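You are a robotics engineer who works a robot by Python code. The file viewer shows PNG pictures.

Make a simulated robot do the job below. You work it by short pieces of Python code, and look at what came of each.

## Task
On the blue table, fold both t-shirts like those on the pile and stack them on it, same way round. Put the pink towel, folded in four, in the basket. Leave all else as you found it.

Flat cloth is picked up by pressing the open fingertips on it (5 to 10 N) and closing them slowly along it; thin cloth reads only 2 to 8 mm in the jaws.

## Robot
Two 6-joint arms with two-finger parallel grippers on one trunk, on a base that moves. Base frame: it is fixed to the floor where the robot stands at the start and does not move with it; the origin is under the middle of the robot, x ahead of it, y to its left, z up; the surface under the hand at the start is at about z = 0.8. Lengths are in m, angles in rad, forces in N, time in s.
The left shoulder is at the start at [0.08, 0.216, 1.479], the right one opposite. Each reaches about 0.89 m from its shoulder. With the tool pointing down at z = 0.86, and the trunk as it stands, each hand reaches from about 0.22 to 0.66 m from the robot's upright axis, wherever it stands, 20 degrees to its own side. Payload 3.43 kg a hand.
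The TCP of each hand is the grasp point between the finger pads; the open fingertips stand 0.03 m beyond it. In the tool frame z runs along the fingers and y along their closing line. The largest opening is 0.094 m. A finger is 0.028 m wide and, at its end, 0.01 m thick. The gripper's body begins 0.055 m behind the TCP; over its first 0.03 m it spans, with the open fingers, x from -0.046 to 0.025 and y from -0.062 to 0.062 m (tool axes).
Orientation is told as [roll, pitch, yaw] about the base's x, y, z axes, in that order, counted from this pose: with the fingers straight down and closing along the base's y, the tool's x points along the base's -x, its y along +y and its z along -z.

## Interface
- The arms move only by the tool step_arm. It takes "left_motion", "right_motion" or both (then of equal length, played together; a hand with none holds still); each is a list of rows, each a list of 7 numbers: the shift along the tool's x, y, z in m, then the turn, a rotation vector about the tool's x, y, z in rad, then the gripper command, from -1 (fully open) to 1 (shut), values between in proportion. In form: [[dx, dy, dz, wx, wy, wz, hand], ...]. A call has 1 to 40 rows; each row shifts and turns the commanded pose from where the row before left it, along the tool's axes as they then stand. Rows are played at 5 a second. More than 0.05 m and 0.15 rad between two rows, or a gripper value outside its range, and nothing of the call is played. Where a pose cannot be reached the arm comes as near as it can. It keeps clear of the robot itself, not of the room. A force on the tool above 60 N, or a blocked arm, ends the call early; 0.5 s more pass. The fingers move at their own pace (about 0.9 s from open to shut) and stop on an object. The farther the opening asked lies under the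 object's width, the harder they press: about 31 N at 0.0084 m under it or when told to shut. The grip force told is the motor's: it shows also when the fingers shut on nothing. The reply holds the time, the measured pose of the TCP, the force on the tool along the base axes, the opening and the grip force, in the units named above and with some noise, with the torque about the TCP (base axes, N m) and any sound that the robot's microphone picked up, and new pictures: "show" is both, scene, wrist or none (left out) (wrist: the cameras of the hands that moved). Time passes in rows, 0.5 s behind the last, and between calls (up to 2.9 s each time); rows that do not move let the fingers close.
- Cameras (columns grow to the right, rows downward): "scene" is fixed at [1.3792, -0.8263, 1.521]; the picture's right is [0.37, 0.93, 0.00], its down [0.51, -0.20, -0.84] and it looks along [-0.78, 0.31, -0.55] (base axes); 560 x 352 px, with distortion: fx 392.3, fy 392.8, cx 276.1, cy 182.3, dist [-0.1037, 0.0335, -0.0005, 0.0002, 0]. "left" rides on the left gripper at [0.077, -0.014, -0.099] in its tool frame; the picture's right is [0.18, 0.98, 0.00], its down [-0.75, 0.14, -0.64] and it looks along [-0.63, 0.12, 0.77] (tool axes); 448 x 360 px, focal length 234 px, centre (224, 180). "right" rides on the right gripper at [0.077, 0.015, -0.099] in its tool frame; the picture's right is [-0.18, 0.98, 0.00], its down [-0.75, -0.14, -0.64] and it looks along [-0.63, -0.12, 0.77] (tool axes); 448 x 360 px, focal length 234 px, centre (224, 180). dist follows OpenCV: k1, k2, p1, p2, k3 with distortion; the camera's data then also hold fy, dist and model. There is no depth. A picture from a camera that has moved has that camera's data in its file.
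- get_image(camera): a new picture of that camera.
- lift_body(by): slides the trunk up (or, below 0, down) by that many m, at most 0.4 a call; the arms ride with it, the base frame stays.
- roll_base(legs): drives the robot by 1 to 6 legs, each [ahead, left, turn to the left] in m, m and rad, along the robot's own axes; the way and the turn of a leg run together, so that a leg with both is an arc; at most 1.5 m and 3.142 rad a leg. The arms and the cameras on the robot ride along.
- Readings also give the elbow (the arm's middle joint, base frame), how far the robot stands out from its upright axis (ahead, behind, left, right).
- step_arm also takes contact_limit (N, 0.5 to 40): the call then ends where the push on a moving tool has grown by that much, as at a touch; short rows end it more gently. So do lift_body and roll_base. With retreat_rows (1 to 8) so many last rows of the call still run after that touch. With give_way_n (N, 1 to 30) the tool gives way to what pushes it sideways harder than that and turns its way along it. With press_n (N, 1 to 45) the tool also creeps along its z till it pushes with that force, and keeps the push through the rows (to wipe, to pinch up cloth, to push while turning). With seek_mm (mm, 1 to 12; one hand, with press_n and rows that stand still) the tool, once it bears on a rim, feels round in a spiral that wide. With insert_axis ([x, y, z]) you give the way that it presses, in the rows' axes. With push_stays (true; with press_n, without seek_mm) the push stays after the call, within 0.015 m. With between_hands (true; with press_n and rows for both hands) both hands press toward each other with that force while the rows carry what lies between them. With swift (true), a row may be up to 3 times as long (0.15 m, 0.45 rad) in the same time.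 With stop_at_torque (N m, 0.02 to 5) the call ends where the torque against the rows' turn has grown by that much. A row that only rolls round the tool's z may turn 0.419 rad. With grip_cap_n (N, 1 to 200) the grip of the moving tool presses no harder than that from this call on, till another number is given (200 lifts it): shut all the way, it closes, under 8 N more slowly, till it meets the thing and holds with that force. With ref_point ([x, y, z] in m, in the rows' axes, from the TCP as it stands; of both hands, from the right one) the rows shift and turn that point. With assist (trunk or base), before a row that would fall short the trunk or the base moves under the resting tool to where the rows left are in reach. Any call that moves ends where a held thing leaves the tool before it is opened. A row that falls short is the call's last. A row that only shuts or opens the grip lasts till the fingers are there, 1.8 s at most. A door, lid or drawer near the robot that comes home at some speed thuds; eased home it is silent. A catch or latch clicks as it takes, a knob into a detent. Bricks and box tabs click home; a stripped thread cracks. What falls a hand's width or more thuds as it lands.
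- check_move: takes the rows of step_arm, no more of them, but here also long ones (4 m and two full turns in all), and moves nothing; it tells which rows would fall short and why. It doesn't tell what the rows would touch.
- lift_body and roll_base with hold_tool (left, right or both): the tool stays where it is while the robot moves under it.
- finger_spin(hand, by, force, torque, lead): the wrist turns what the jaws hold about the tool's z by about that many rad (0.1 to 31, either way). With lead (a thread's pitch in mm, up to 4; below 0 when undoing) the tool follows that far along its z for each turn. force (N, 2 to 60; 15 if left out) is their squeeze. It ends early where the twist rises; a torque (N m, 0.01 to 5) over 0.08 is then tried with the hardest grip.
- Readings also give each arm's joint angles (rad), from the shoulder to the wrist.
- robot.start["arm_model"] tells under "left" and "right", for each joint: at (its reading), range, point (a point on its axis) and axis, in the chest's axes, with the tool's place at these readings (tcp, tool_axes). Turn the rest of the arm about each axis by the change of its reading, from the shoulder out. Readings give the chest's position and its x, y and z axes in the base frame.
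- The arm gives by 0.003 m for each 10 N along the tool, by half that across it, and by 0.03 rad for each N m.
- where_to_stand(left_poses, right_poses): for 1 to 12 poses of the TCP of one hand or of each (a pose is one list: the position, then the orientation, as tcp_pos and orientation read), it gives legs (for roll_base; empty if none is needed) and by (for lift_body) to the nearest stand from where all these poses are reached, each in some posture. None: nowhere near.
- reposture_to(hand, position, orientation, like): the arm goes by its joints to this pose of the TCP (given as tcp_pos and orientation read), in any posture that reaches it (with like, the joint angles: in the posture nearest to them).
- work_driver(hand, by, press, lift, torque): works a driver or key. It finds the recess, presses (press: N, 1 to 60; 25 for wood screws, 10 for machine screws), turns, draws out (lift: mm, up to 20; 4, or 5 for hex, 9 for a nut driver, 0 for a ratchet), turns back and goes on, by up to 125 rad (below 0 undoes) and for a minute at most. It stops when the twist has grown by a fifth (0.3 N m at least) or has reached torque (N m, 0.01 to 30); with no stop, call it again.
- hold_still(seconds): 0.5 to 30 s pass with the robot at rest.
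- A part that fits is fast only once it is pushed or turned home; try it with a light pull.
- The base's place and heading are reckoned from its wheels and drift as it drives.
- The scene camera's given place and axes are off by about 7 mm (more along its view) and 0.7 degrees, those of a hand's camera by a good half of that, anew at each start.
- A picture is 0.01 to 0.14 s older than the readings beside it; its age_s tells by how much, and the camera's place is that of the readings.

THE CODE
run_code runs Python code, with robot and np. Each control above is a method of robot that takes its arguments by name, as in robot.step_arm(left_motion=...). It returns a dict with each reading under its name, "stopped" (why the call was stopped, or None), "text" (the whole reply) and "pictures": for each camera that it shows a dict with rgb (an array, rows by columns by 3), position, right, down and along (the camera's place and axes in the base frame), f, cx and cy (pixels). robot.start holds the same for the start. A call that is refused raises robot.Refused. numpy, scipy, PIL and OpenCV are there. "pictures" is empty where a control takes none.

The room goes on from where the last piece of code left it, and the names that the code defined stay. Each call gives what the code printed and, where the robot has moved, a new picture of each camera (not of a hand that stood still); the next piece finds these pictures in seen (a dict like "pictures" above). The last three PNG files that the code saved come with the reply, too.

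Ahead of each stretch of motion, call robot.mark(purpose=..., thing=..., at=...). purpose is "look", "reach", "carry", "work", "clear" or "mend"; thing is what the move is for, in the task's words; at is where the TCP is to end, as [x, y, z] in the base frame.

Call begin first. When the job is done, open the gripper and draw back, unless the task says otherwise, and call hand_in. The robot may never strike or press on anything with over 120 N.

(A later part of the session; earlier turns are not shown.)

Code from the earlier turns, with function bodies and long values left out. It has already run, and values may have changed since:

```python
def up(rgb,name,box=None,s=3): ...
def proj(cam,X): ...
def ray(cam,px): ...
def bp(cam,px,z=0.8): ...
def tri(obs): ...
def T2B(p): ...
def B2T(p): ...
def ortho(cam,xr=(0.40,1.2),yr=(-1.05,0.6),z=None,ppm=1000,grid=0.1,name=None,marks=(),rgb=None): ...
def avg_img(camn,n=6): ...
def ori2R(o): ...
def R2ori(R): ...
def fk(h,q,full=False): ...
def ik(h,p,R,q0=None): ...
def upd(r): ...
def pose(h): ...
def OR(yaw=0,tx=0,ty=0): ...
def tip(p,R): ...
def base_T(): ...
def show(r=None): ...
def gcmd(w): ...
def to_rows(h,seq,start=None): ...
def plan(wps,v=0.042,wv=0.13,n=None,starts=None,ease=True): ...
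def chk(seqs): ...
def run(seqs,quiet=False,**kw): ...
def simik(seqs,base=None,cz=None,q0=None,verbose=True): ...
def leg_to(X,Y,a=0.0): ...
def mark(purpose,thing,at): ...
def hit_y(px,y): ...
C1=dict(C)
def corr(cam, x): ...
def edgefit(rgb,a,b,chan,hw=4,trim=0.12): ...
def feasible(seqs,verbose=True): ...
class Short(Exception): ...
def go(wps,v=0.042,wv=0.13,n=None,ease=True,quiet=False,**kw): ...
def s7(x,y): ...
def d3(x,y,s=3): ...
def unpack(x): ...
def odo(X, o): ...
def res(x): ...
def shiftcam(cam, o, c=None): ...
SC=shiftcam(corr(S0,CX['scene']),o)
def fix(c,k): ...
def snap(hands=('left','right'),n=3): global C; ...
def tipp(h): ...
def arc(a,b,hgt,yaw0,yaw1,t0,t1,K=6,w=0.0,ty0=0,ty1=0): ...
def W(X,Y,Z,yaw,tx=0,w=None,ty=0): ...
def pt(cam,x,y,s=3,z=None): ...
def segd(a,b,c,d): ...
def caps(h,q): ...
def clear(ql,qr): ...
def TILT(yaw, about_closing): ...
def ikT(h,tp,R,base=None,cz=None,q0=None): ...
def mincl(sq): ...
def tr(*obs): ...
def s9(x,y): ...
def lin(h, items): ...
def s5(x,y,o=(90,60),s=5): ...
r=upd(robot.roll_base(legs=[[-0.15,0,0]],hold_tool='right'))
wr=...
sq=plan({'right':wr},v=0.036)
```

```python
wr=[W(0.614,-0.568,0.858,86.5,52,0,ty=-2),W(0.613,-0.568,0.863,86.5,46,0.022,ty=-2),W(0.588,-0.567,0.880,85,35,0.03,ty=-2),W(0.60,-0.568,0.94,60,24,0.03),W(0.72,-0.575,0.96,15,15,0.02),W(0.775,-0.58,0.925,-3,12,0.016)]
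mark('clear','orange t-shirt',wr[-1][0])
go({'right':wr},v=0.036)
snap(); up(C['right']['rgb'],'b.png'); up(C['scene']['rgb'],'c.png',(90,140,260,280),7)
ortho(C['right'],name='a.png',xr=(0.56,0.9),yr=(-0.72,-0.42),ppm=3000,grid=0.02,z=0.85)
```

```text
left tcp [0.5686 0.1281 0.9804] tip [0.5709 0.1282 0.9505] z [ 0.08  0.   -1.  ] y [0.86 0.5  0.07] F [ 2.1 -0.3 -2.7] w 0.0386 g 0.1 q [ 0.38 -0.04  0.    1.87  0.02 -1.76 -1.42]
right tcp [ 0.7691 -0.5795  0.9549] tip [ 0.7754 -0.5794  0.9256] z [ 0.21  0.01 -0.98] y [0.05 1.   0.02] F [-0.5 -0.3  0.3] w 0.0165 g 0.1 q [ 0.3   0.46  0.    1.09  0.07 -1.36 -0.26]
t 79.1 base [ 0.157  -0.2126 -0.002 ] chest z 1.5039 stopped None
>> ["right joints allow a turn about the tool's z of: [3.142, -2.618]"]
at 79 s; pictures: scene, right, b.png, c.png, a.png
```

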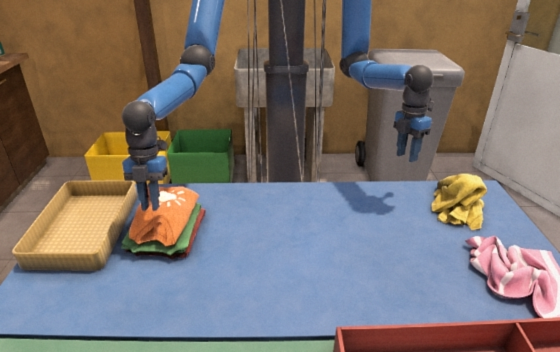

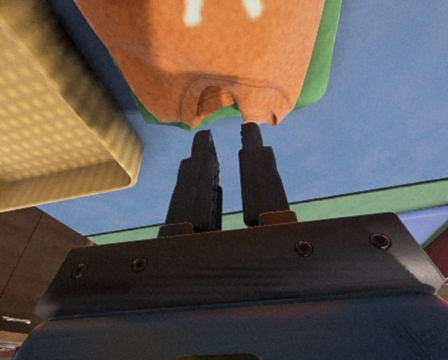

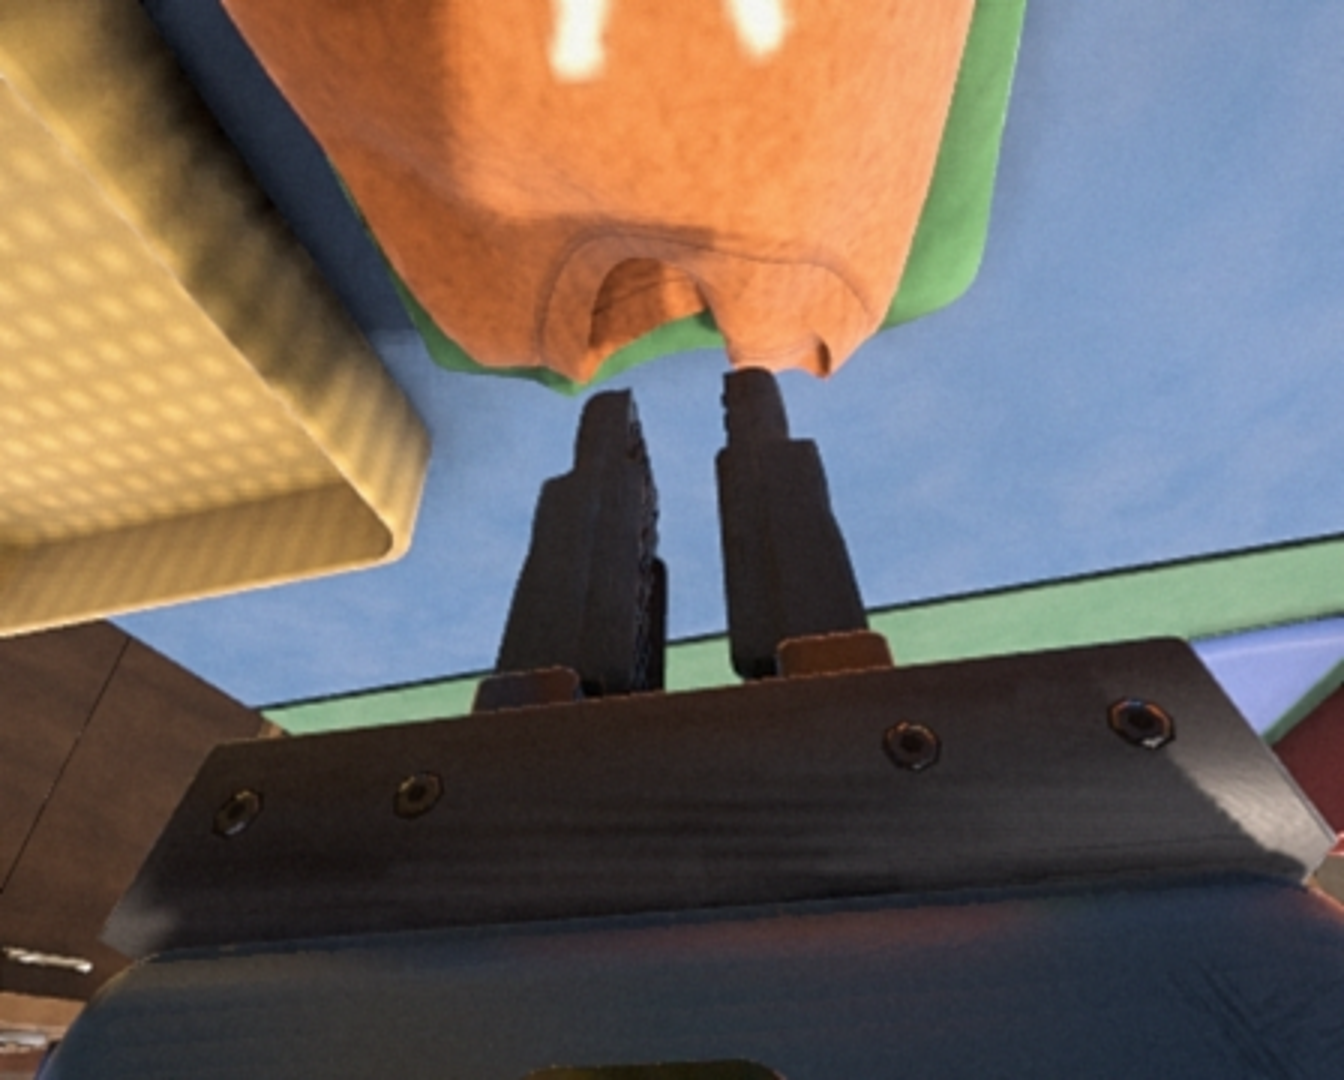

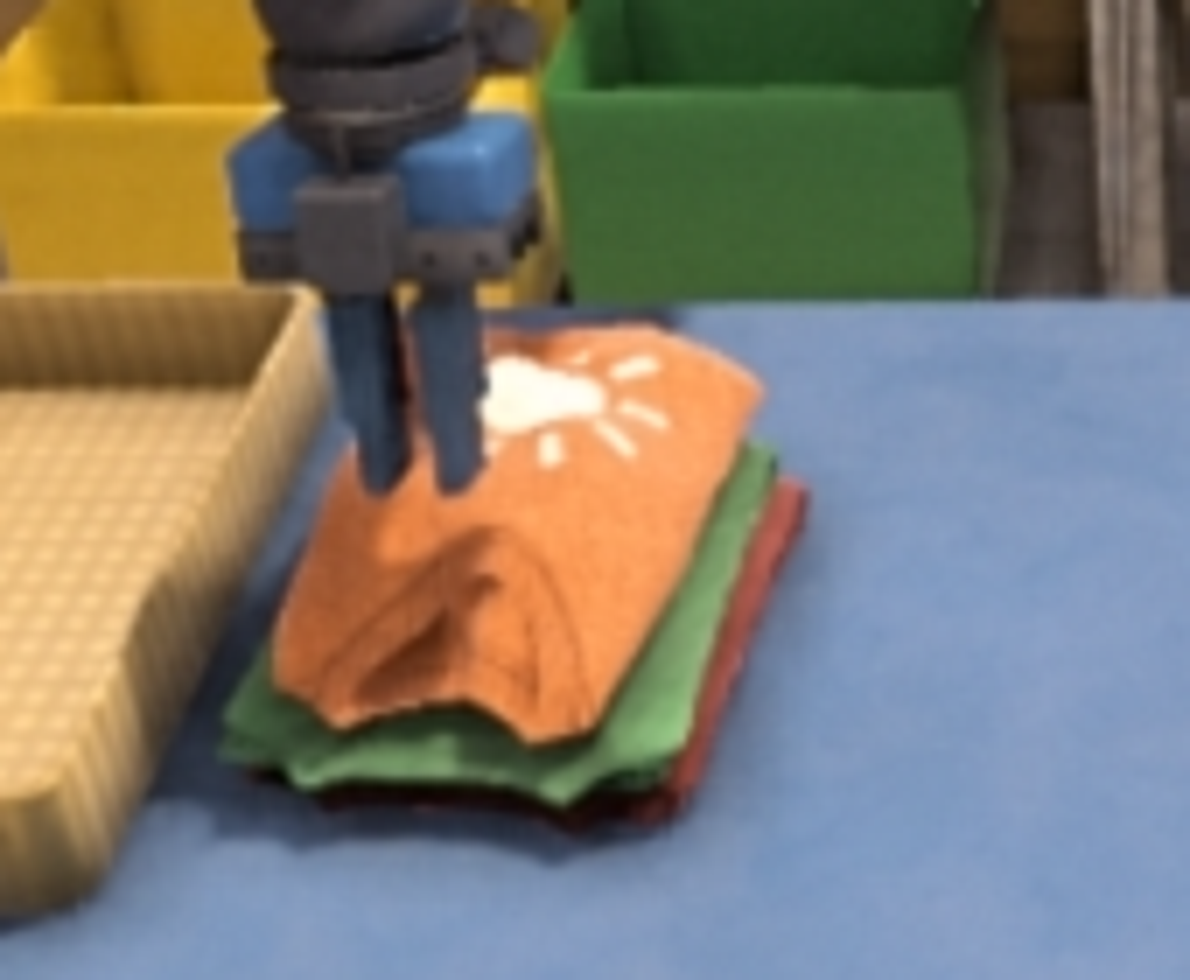

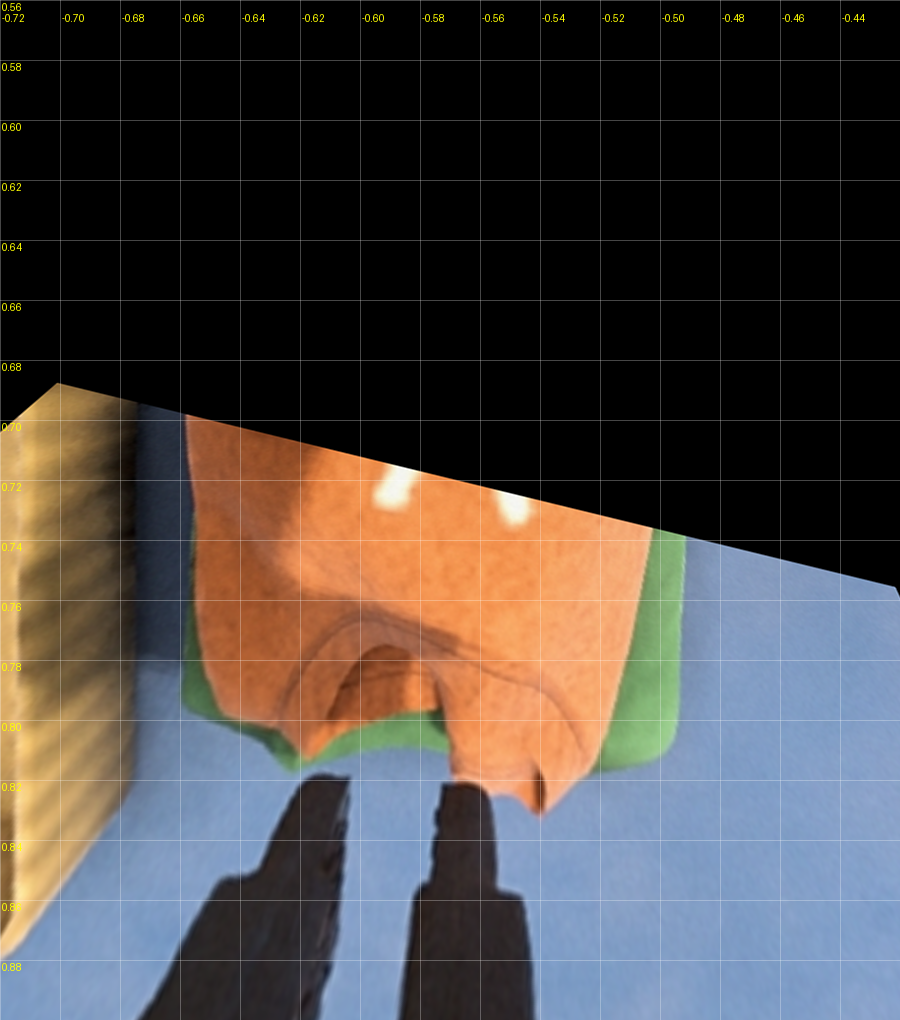

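```python
wr=[W(0.80,-0.576,0.885,-3,22,0.052),W(0.805,-0.576,0.862,-3,25,0.052),W(0.805,-0.576,0.847,-3,25,0.052)]
mark('work','orange t-shirt: smooth the collar',wr[-1][0])
go({'right':wr},v=0.02)
sr=[W(0.805+0.008*u,-0.576+0.013*u,0.847,-3,25,0.052+0.042*min(1,u*1.25)) for u in (0.16,0.33,0.5,0.66,0.83,1)]
run({'right':sr})
snap(); up(C['right']['rgb'],'b.png'); up(C['scene']['rgb'],'c.png',(90,140,260,280),7)
```

```text
left tcp [0.5672 0.1287 0.9807] tip [0.5695 0.1288 0.9508] z [ 0.08  0.   -1.  ] y [0.86 0.5  0.07] F [ 1.7 -0.4 -3.1] w 0.0386 g 0.1 q [ 0.38 -0.04  0.    1.87  0.02 -1.75 -1.42]
right tcp [ 0.7924 -0.5766  0.8782] tip [ 0.8053 -0.5769  0.8511] z [ 0.43 -0.01 -0.9 ] y [0.05 1.   0.02] F [-0.2 -2.1  6. ] w 0.0518 g 0.4 q [ 0.3   0.5   0.    0.74  0.17 -0.82 -0.34]
t 80.6 base [ 0.1569 -0.2127 -0.002 ] chest z 1.504 stopped None
>> ["right joints allow a turn about the tool's z of: [3.316, -2.618]"]
left tcp [0.5667 0.1281 0.9811] tip [0.5691 0.1282 0.9512] z [ 0.08  0.   -1.  ] y [0.86 0.5  0.07] F [ 1.  -0.3 -1.9] w 0.0386 g 0.1 q [ 0.38 -0.04  0.    1.87  0.02 -1.75 -1.42]
right tcp [ 0.8008 -0.5654  0.8779] tip [ 0.8134 -0.5657  0.8507] z [ 0.42 -0.01 -0.91] y [0.05 1.   0.01] F [-3.5 -4.4 12.1] w 0.0937 g 0.1 q [ 0.27  0.53  0.    0.68  0.15 -0.79 -0.31]
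t 82.3 base [ 0.1569 -0.2128 -0.002 ] chest z 1.504 stopped None
>> ["right joints allow a turn about the tool's z of: [3.316, -2.618]"]
at 83 s; pictures: scene, right, b.png, c.png
```

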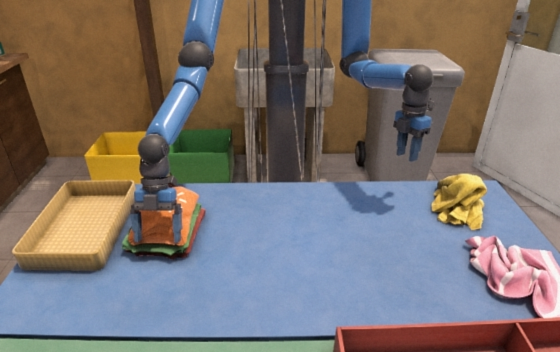

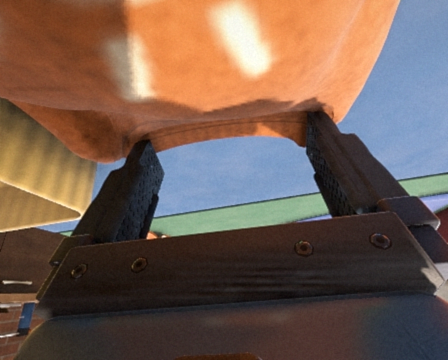

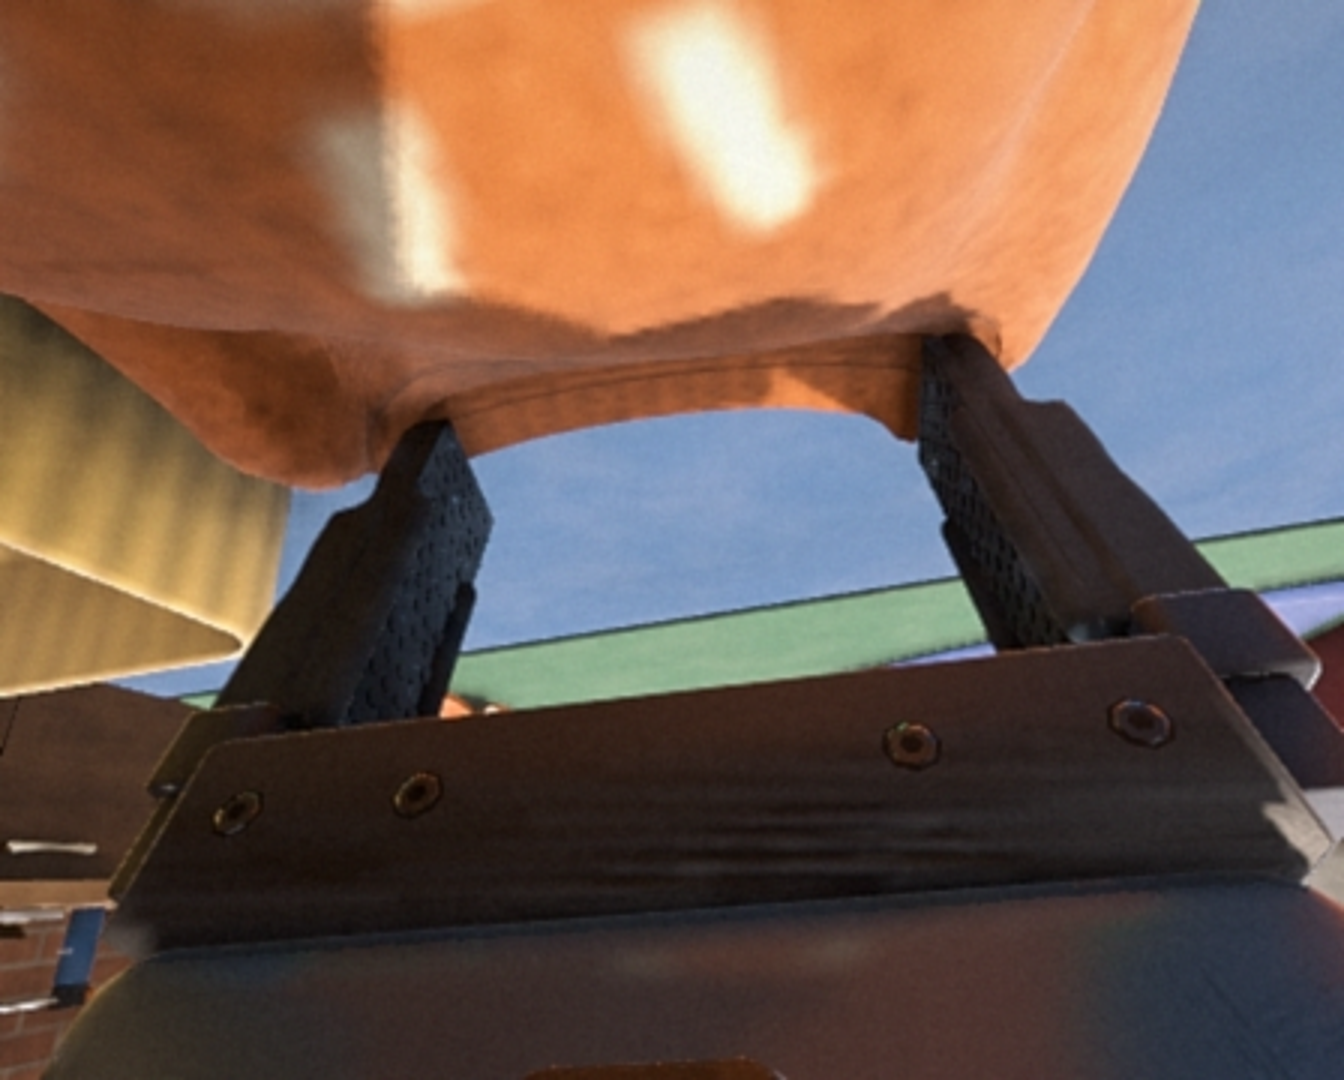

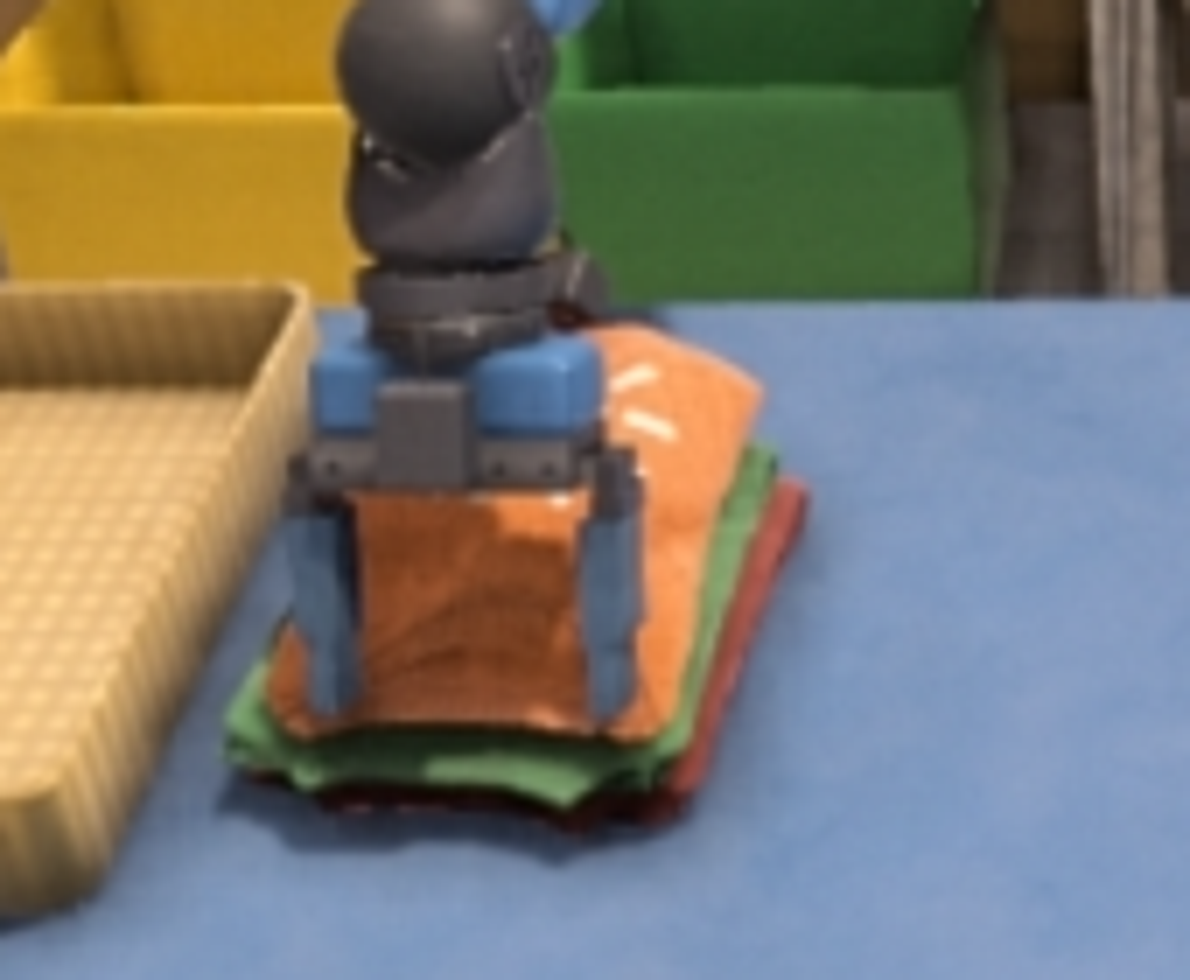

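```python
wr=[W(0.82,-0.567,0.8495,-3,27,0.094),W(0.827,-0.568,0.8502,-3,29,0.094)]
go({'right':wr},v=0.006,quiet=True)
mark('clear','orange t-shirt',[0.70,-0.45,1.0])
go({'right':[W(0.823,-0.568,0.885,-3,27,0.094),W(0.77,-0.53,0.95,10,15,0.08,ty=-5),W(0.70,-0.43,0.975,25,3,0.06,ty=-14)]})
snap(); up(C['right']['rgb'],'b.png'); up(C['scene']['rgb'],'c.png',(90,140,260,280),7)
```

```text
left tcp [0.5684 0.1281 0.9807] tip [0.5707 0.1282 0.9508] z [ 0.08  0.   -1.  ] y [0.86 0.5  0.07] F [ 0.8 -1.2 -2.9] w 0.0386 g 0.0 q [ 0.38 -0.04  0.    1.87  0.02 -1.76 -1.42]
right tcp [ 0.6989 -0.4252  0.9995] tip [ 0.7001 -0.4318  0.9703] z [ 0.04 -0.22 -0.97] y [-0.42  0.88 -0.22] F [ 0.  -1.6 -1.4] w 0.0587 g 0.1 q [-0.11  0.29  0.    1.5  -0.23 -1.76 -0.38]
t 86.1 base [ 0.157  -0.2126 -0.002 ] chest z 1.5039 stopped None
>> ["right joints allow a turn about the tool's z of: [3.316, -2.618]"]
at 86 s; pictures: scene, right, b.png, c.png
```

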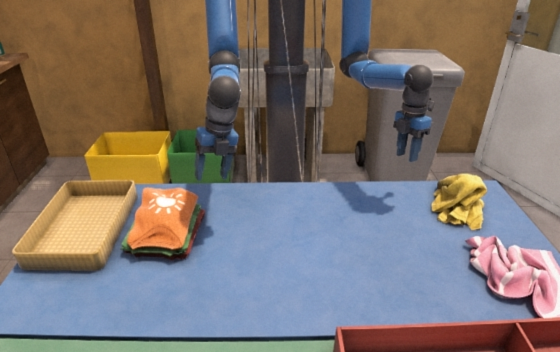

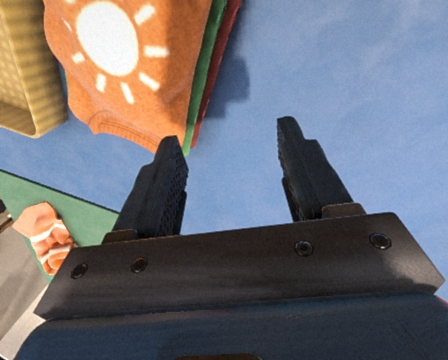

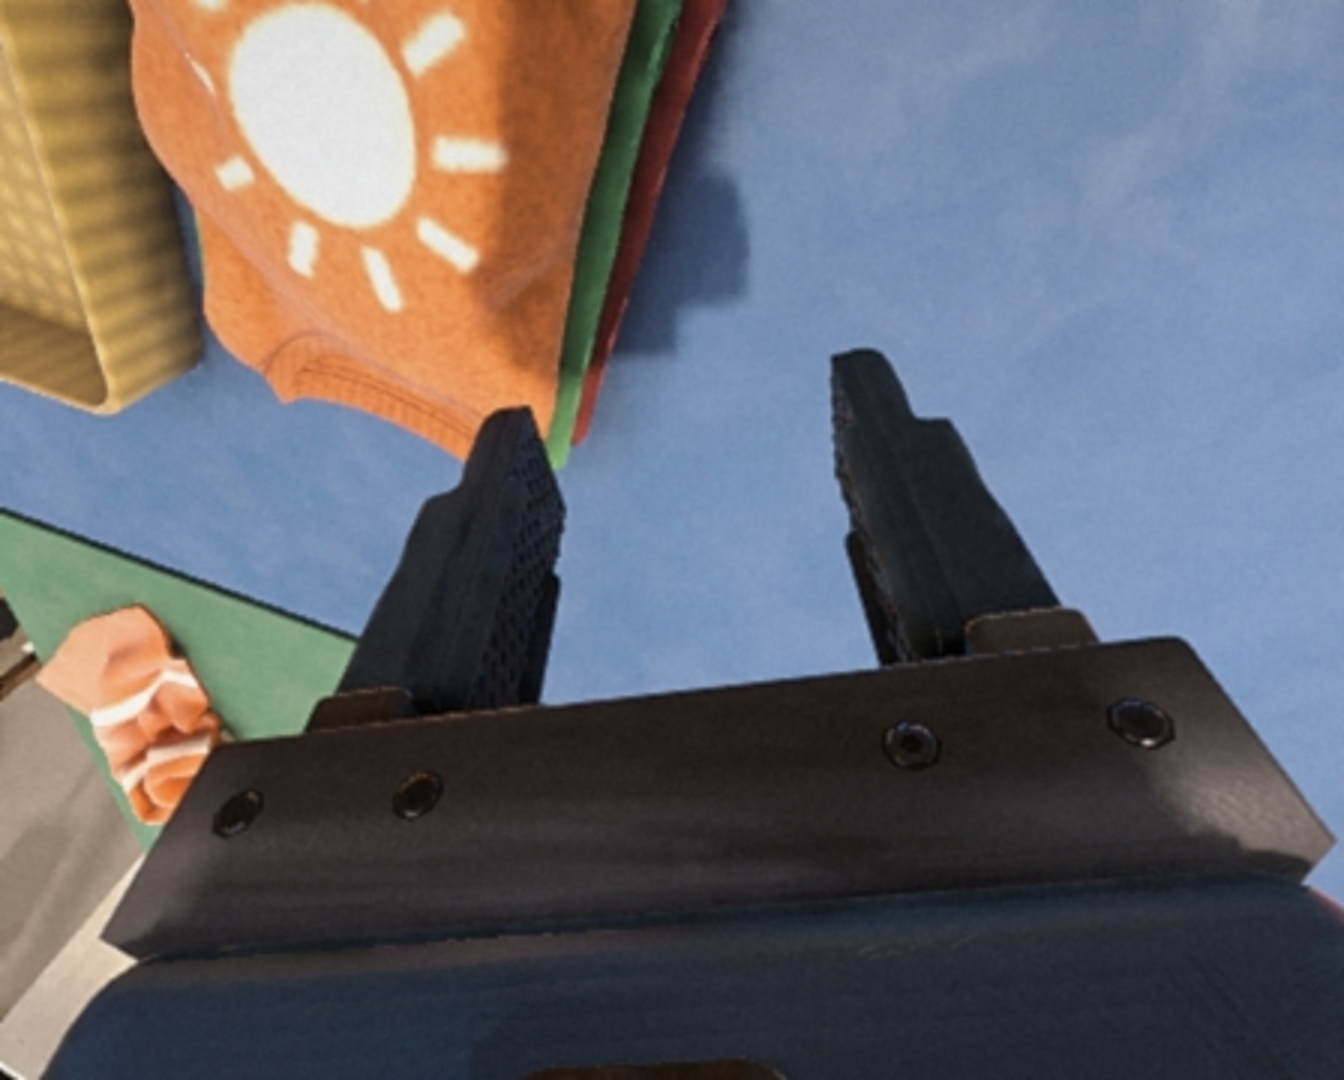

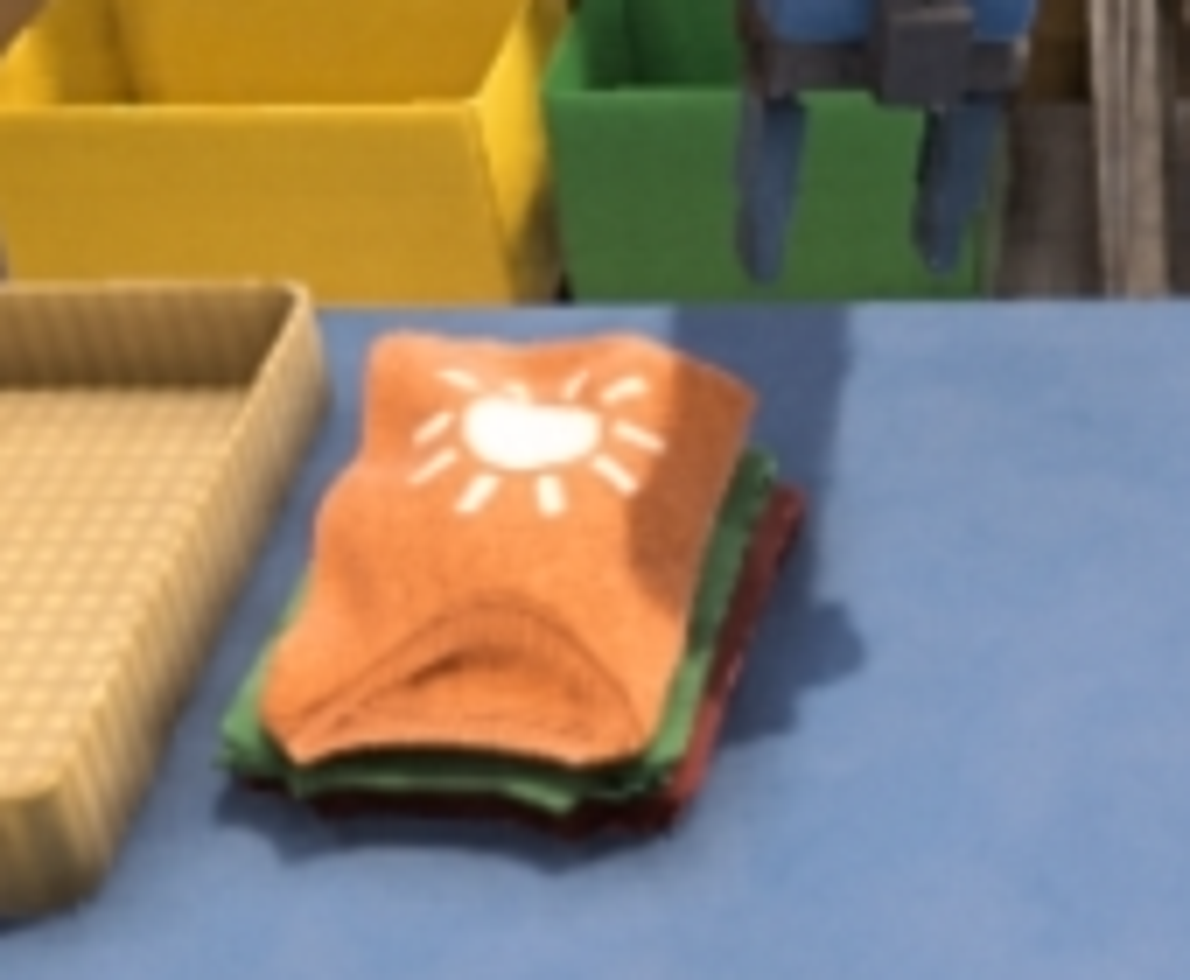

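```python
def s7b(x,y): return (90+x/7,140+y/7)
for n,a,b in (('sun',(320,115),(532,432)),('ray1',(383,280),(551,495)),('ray2',(447,245),(614,474)),('ray3',(470,155),(639,436)),('ray4',(434,43),(624,390)),('ray5',(303,248),(478,493)),('ray6',(234,174),(434,467)),('neck',(286,402),(302,764))):
    print(n,tr(('right',d3(*a)),('scene',s7b(*b))))
ortho(C['scene'],name='a.png',xr=(0.56,0.9),yr=(-0.72,-0.42),ppm=3000,grid=0.02,z=0.86)
```

```text
sun (array([ 0.6902, -0.5667,  0.8866]), array([0.0014, 0.0014]))
ray1 (array([ 0.7338, -0.5485,  0.8874]), array([0.0005, 0.0005]))
ray2 (array([ 0.7162, -0.5281,  0.8842]), array([0.0005, 0.0005]))
ray3 (array([ 0.6883, -0.5236,  0.8821]), array([0.0001, 0.0001]))
ray4 (array([ 0.6626, -0.5337,  0.8865]), array([0.0002, 0.0002]))
ray5 (array([ 0.7326, -0.577 ,  0.8876]), array([0.0003, 0.0003]))
ray6 (array([ 0.7159, -0.5984,  0.8879]), array([0.0003, 0.0003]))
neck (array([ 0.8365, -0.6251,  0.8435]), array([0.0008, 0.0008]))
at 86 s; pictures: a.png
```

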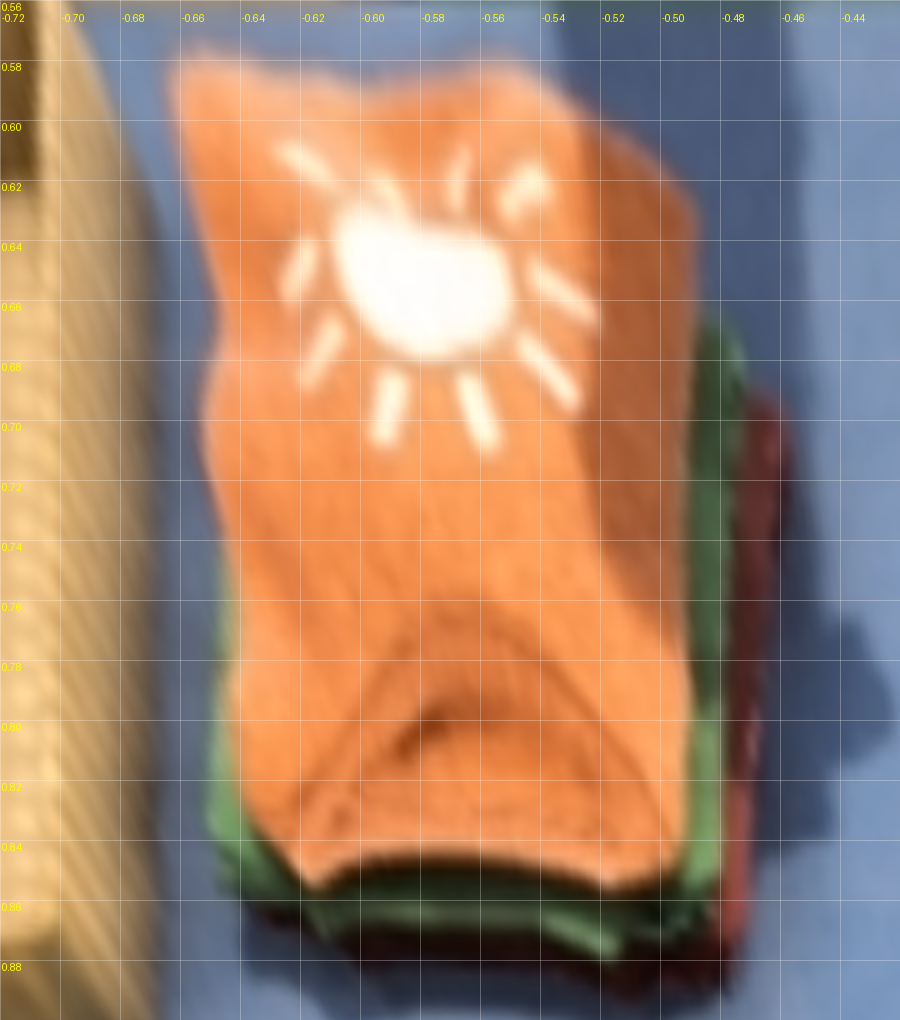

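```python
def LOOK(direction,xhint):
    """tool with z along direction and x (camera side) as near to xhint as can be"""
    z=np.array(direction,float); z/=np.linalg.norm(z); x=np.array(xhint,float); x-=z*(x@z); x/=np.linalg.norm(x)
    return np.stack([x,np.cross(z,x),z],1)
def WP(tp,R,w=None): return (tip(tp,R),R,w)
R=LOOK([0.33,-0.70,-0.62],[0,0,-1])
wr=[WP([0.69,-0.42,0.875],R,0.094)]
sq=plan({'right':wr}); simik(sq)
mark('look','orange t-shirt on the pile',wr[-1][0])
if feasible(sq):
    run(sq); snap(); up(C['right']['rgb'][::-1,::-1],'b.png')
```

```text
right n 15 maxerr 0.0000 at 8 maxdq [0.03 0.03 0.09 0.07 0.06 0.18] qmin [-0.44  0.12  0.98 -0.93 -1.73 -0.31] qmax [-0.12  0.27  1.54 -0.24 -1.32  1.84]
left tcp [0.5685 0.1282 0.9804] tip [0.5708 0.1283 0.9505] z [ 0.08  0.   -1.  ] y [0.86 0.5  0.07] F [ 0.8 -1.3 -2.8] w 0.0386 g 0.0 q [ 0.38 -0.04  0.    1.87  0.02 -1.76 -1.42]
right tcp [ 0.6807 -0.3992  0.8938] tip [ 0.6909 -0.4203  0.8752] z [ 0.34 -0.71 -0.62] y [0.9  0.43 0.01] F [ 1.  -0.  -0.6] w 0.0931 g 0.0 q [-0.44  0.25  0.    0.98 -0.93 -1.35  1.84]
t 89.6 base [ 0.157  -0.2126 -0.002 ] chest z 1.5039 stopped None
>> ["right joints allow a turn about the tool's z of: [1.047, -4.712]"]
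at 90 s; pictures: scene, right, b.png
```

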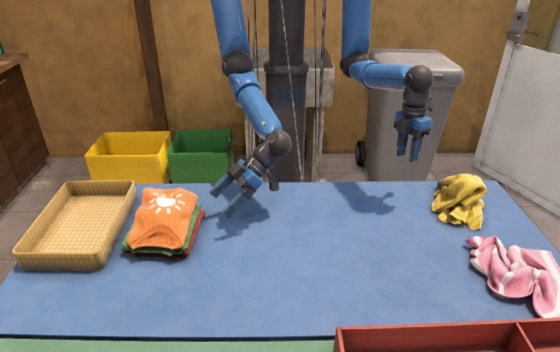

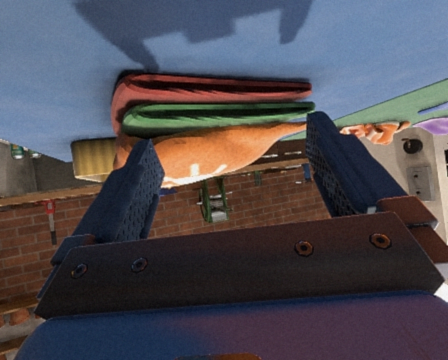

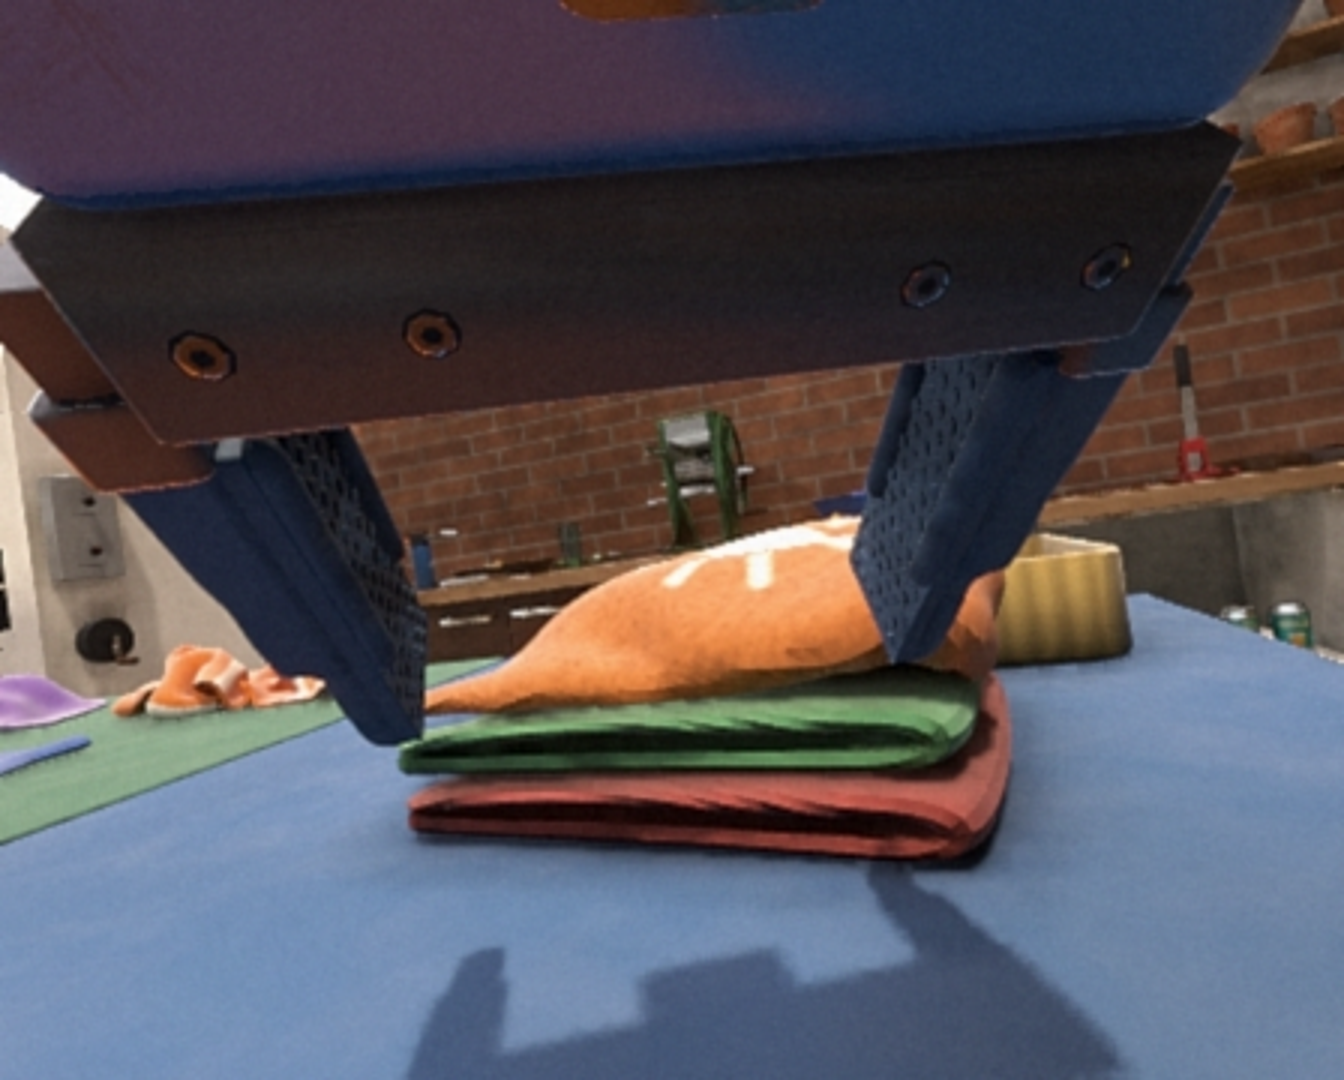

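```python
print('basket rim far +Y corner',tr((fix(C1['right'],'right'),d3(215,748)),(SC,(103,255))) )
print('basket rim',tr((C['right'],(448-1118/3,360-548/3)),(SC,(134,181.5))))
wr=[W(0.62,-0.33,0.93,10,35,0.07,ty=-15),W(0.565,-0.28,0.925,90,40,0.06)]
wl=[W(0.57,0.0,0.94,-75,22,0.05),W(0.565,-0.145,0.925,-90,40,0.06)]
sq=plan({'left':wl,'right':wr}); simik(sq); print(mincl(sq)); print(feasible(sq))
```

```text
basket rim far +Y corner (array([ 0.8268, -0.7462,  0.8633]), array([0.0561, 0.0561]))
basket rim (array([ 0.5377, -0.7072,  0.8588]), array([0.002, 0.002]))
left n 22 maxerr 0.0000 at 17 maxdq [0.07 0.03 0.03 0.06 0.05 0.06] qmin [-0.69 -0.37  1.88 -0.5  -1.73 -1.42] qmax [ 0.36 -0.06  2.03  0.04 -1.03 -0.73]
right n 22 maxerr 0.0000 at 19 maxdq [0.03 0.06 0.12 0.06 0.02 0.14] qmin [-0.7  -0.34  1.05 -0.93 -1.35 -0.73] qmax [-0.45  0.21  1.88 -0.5  -1.03  1.76]
(np.float64(0.044902899750391884), 'fore2', 'fore2', 21)
True
at 90 s; pictures: scene
```

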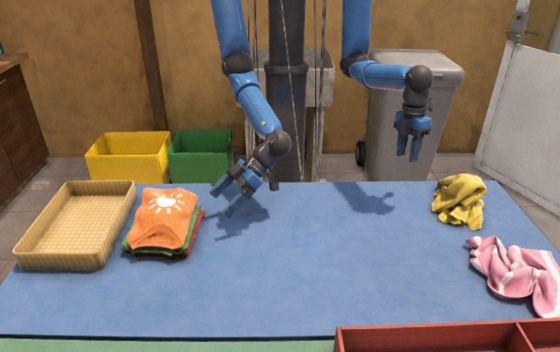

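```python
mark('mend','orange t-shirt on the pile',[0.51,-0.635,0.948])
run(sq,quiet=True)
r=upd(robot.roll_base(legs=[leg_to(0.12,-0.568)])); show(r)
snap(); up(C['left']['rgb'],'a.png'); up(C['right']['rgb'],'b.png'); up(C['scene']['rgb'],'c.png',(90,140,260,280),7)
```

```text
left tcp [ 0.507  -0.4947  0.948 ] tip [ 0.5263 -0.4948  0.9251] z [ 0.64 -0.   -0.76] y [ 0.76 -0.    0.64] F [ 1.8  0.9 -1.3] w 0.0594 g 0.0 q [-0.7  -0.34  0.    1.89 -0.5  -1.03 -0.73]
right tcp [ 0.5062 -0.6292  0.9482] tip [ 0.5254 -0.6294  0.9252] z [ 0.64 -0.01 -0.77] y [-0.77  0.   -0.64] F [-0.9 -1.1 -0.8] w 0.062 g 0.0 q [-0.7  -0.34  0.    1.88 -0.5  -1.04 -0.73]
t 97.2 base [ 0.1163 -0.5654 -0.008 ] chest z 1.5039 stopped None
at 97 s; pictures: scene, right, left, a.png, b.png, c.png
```

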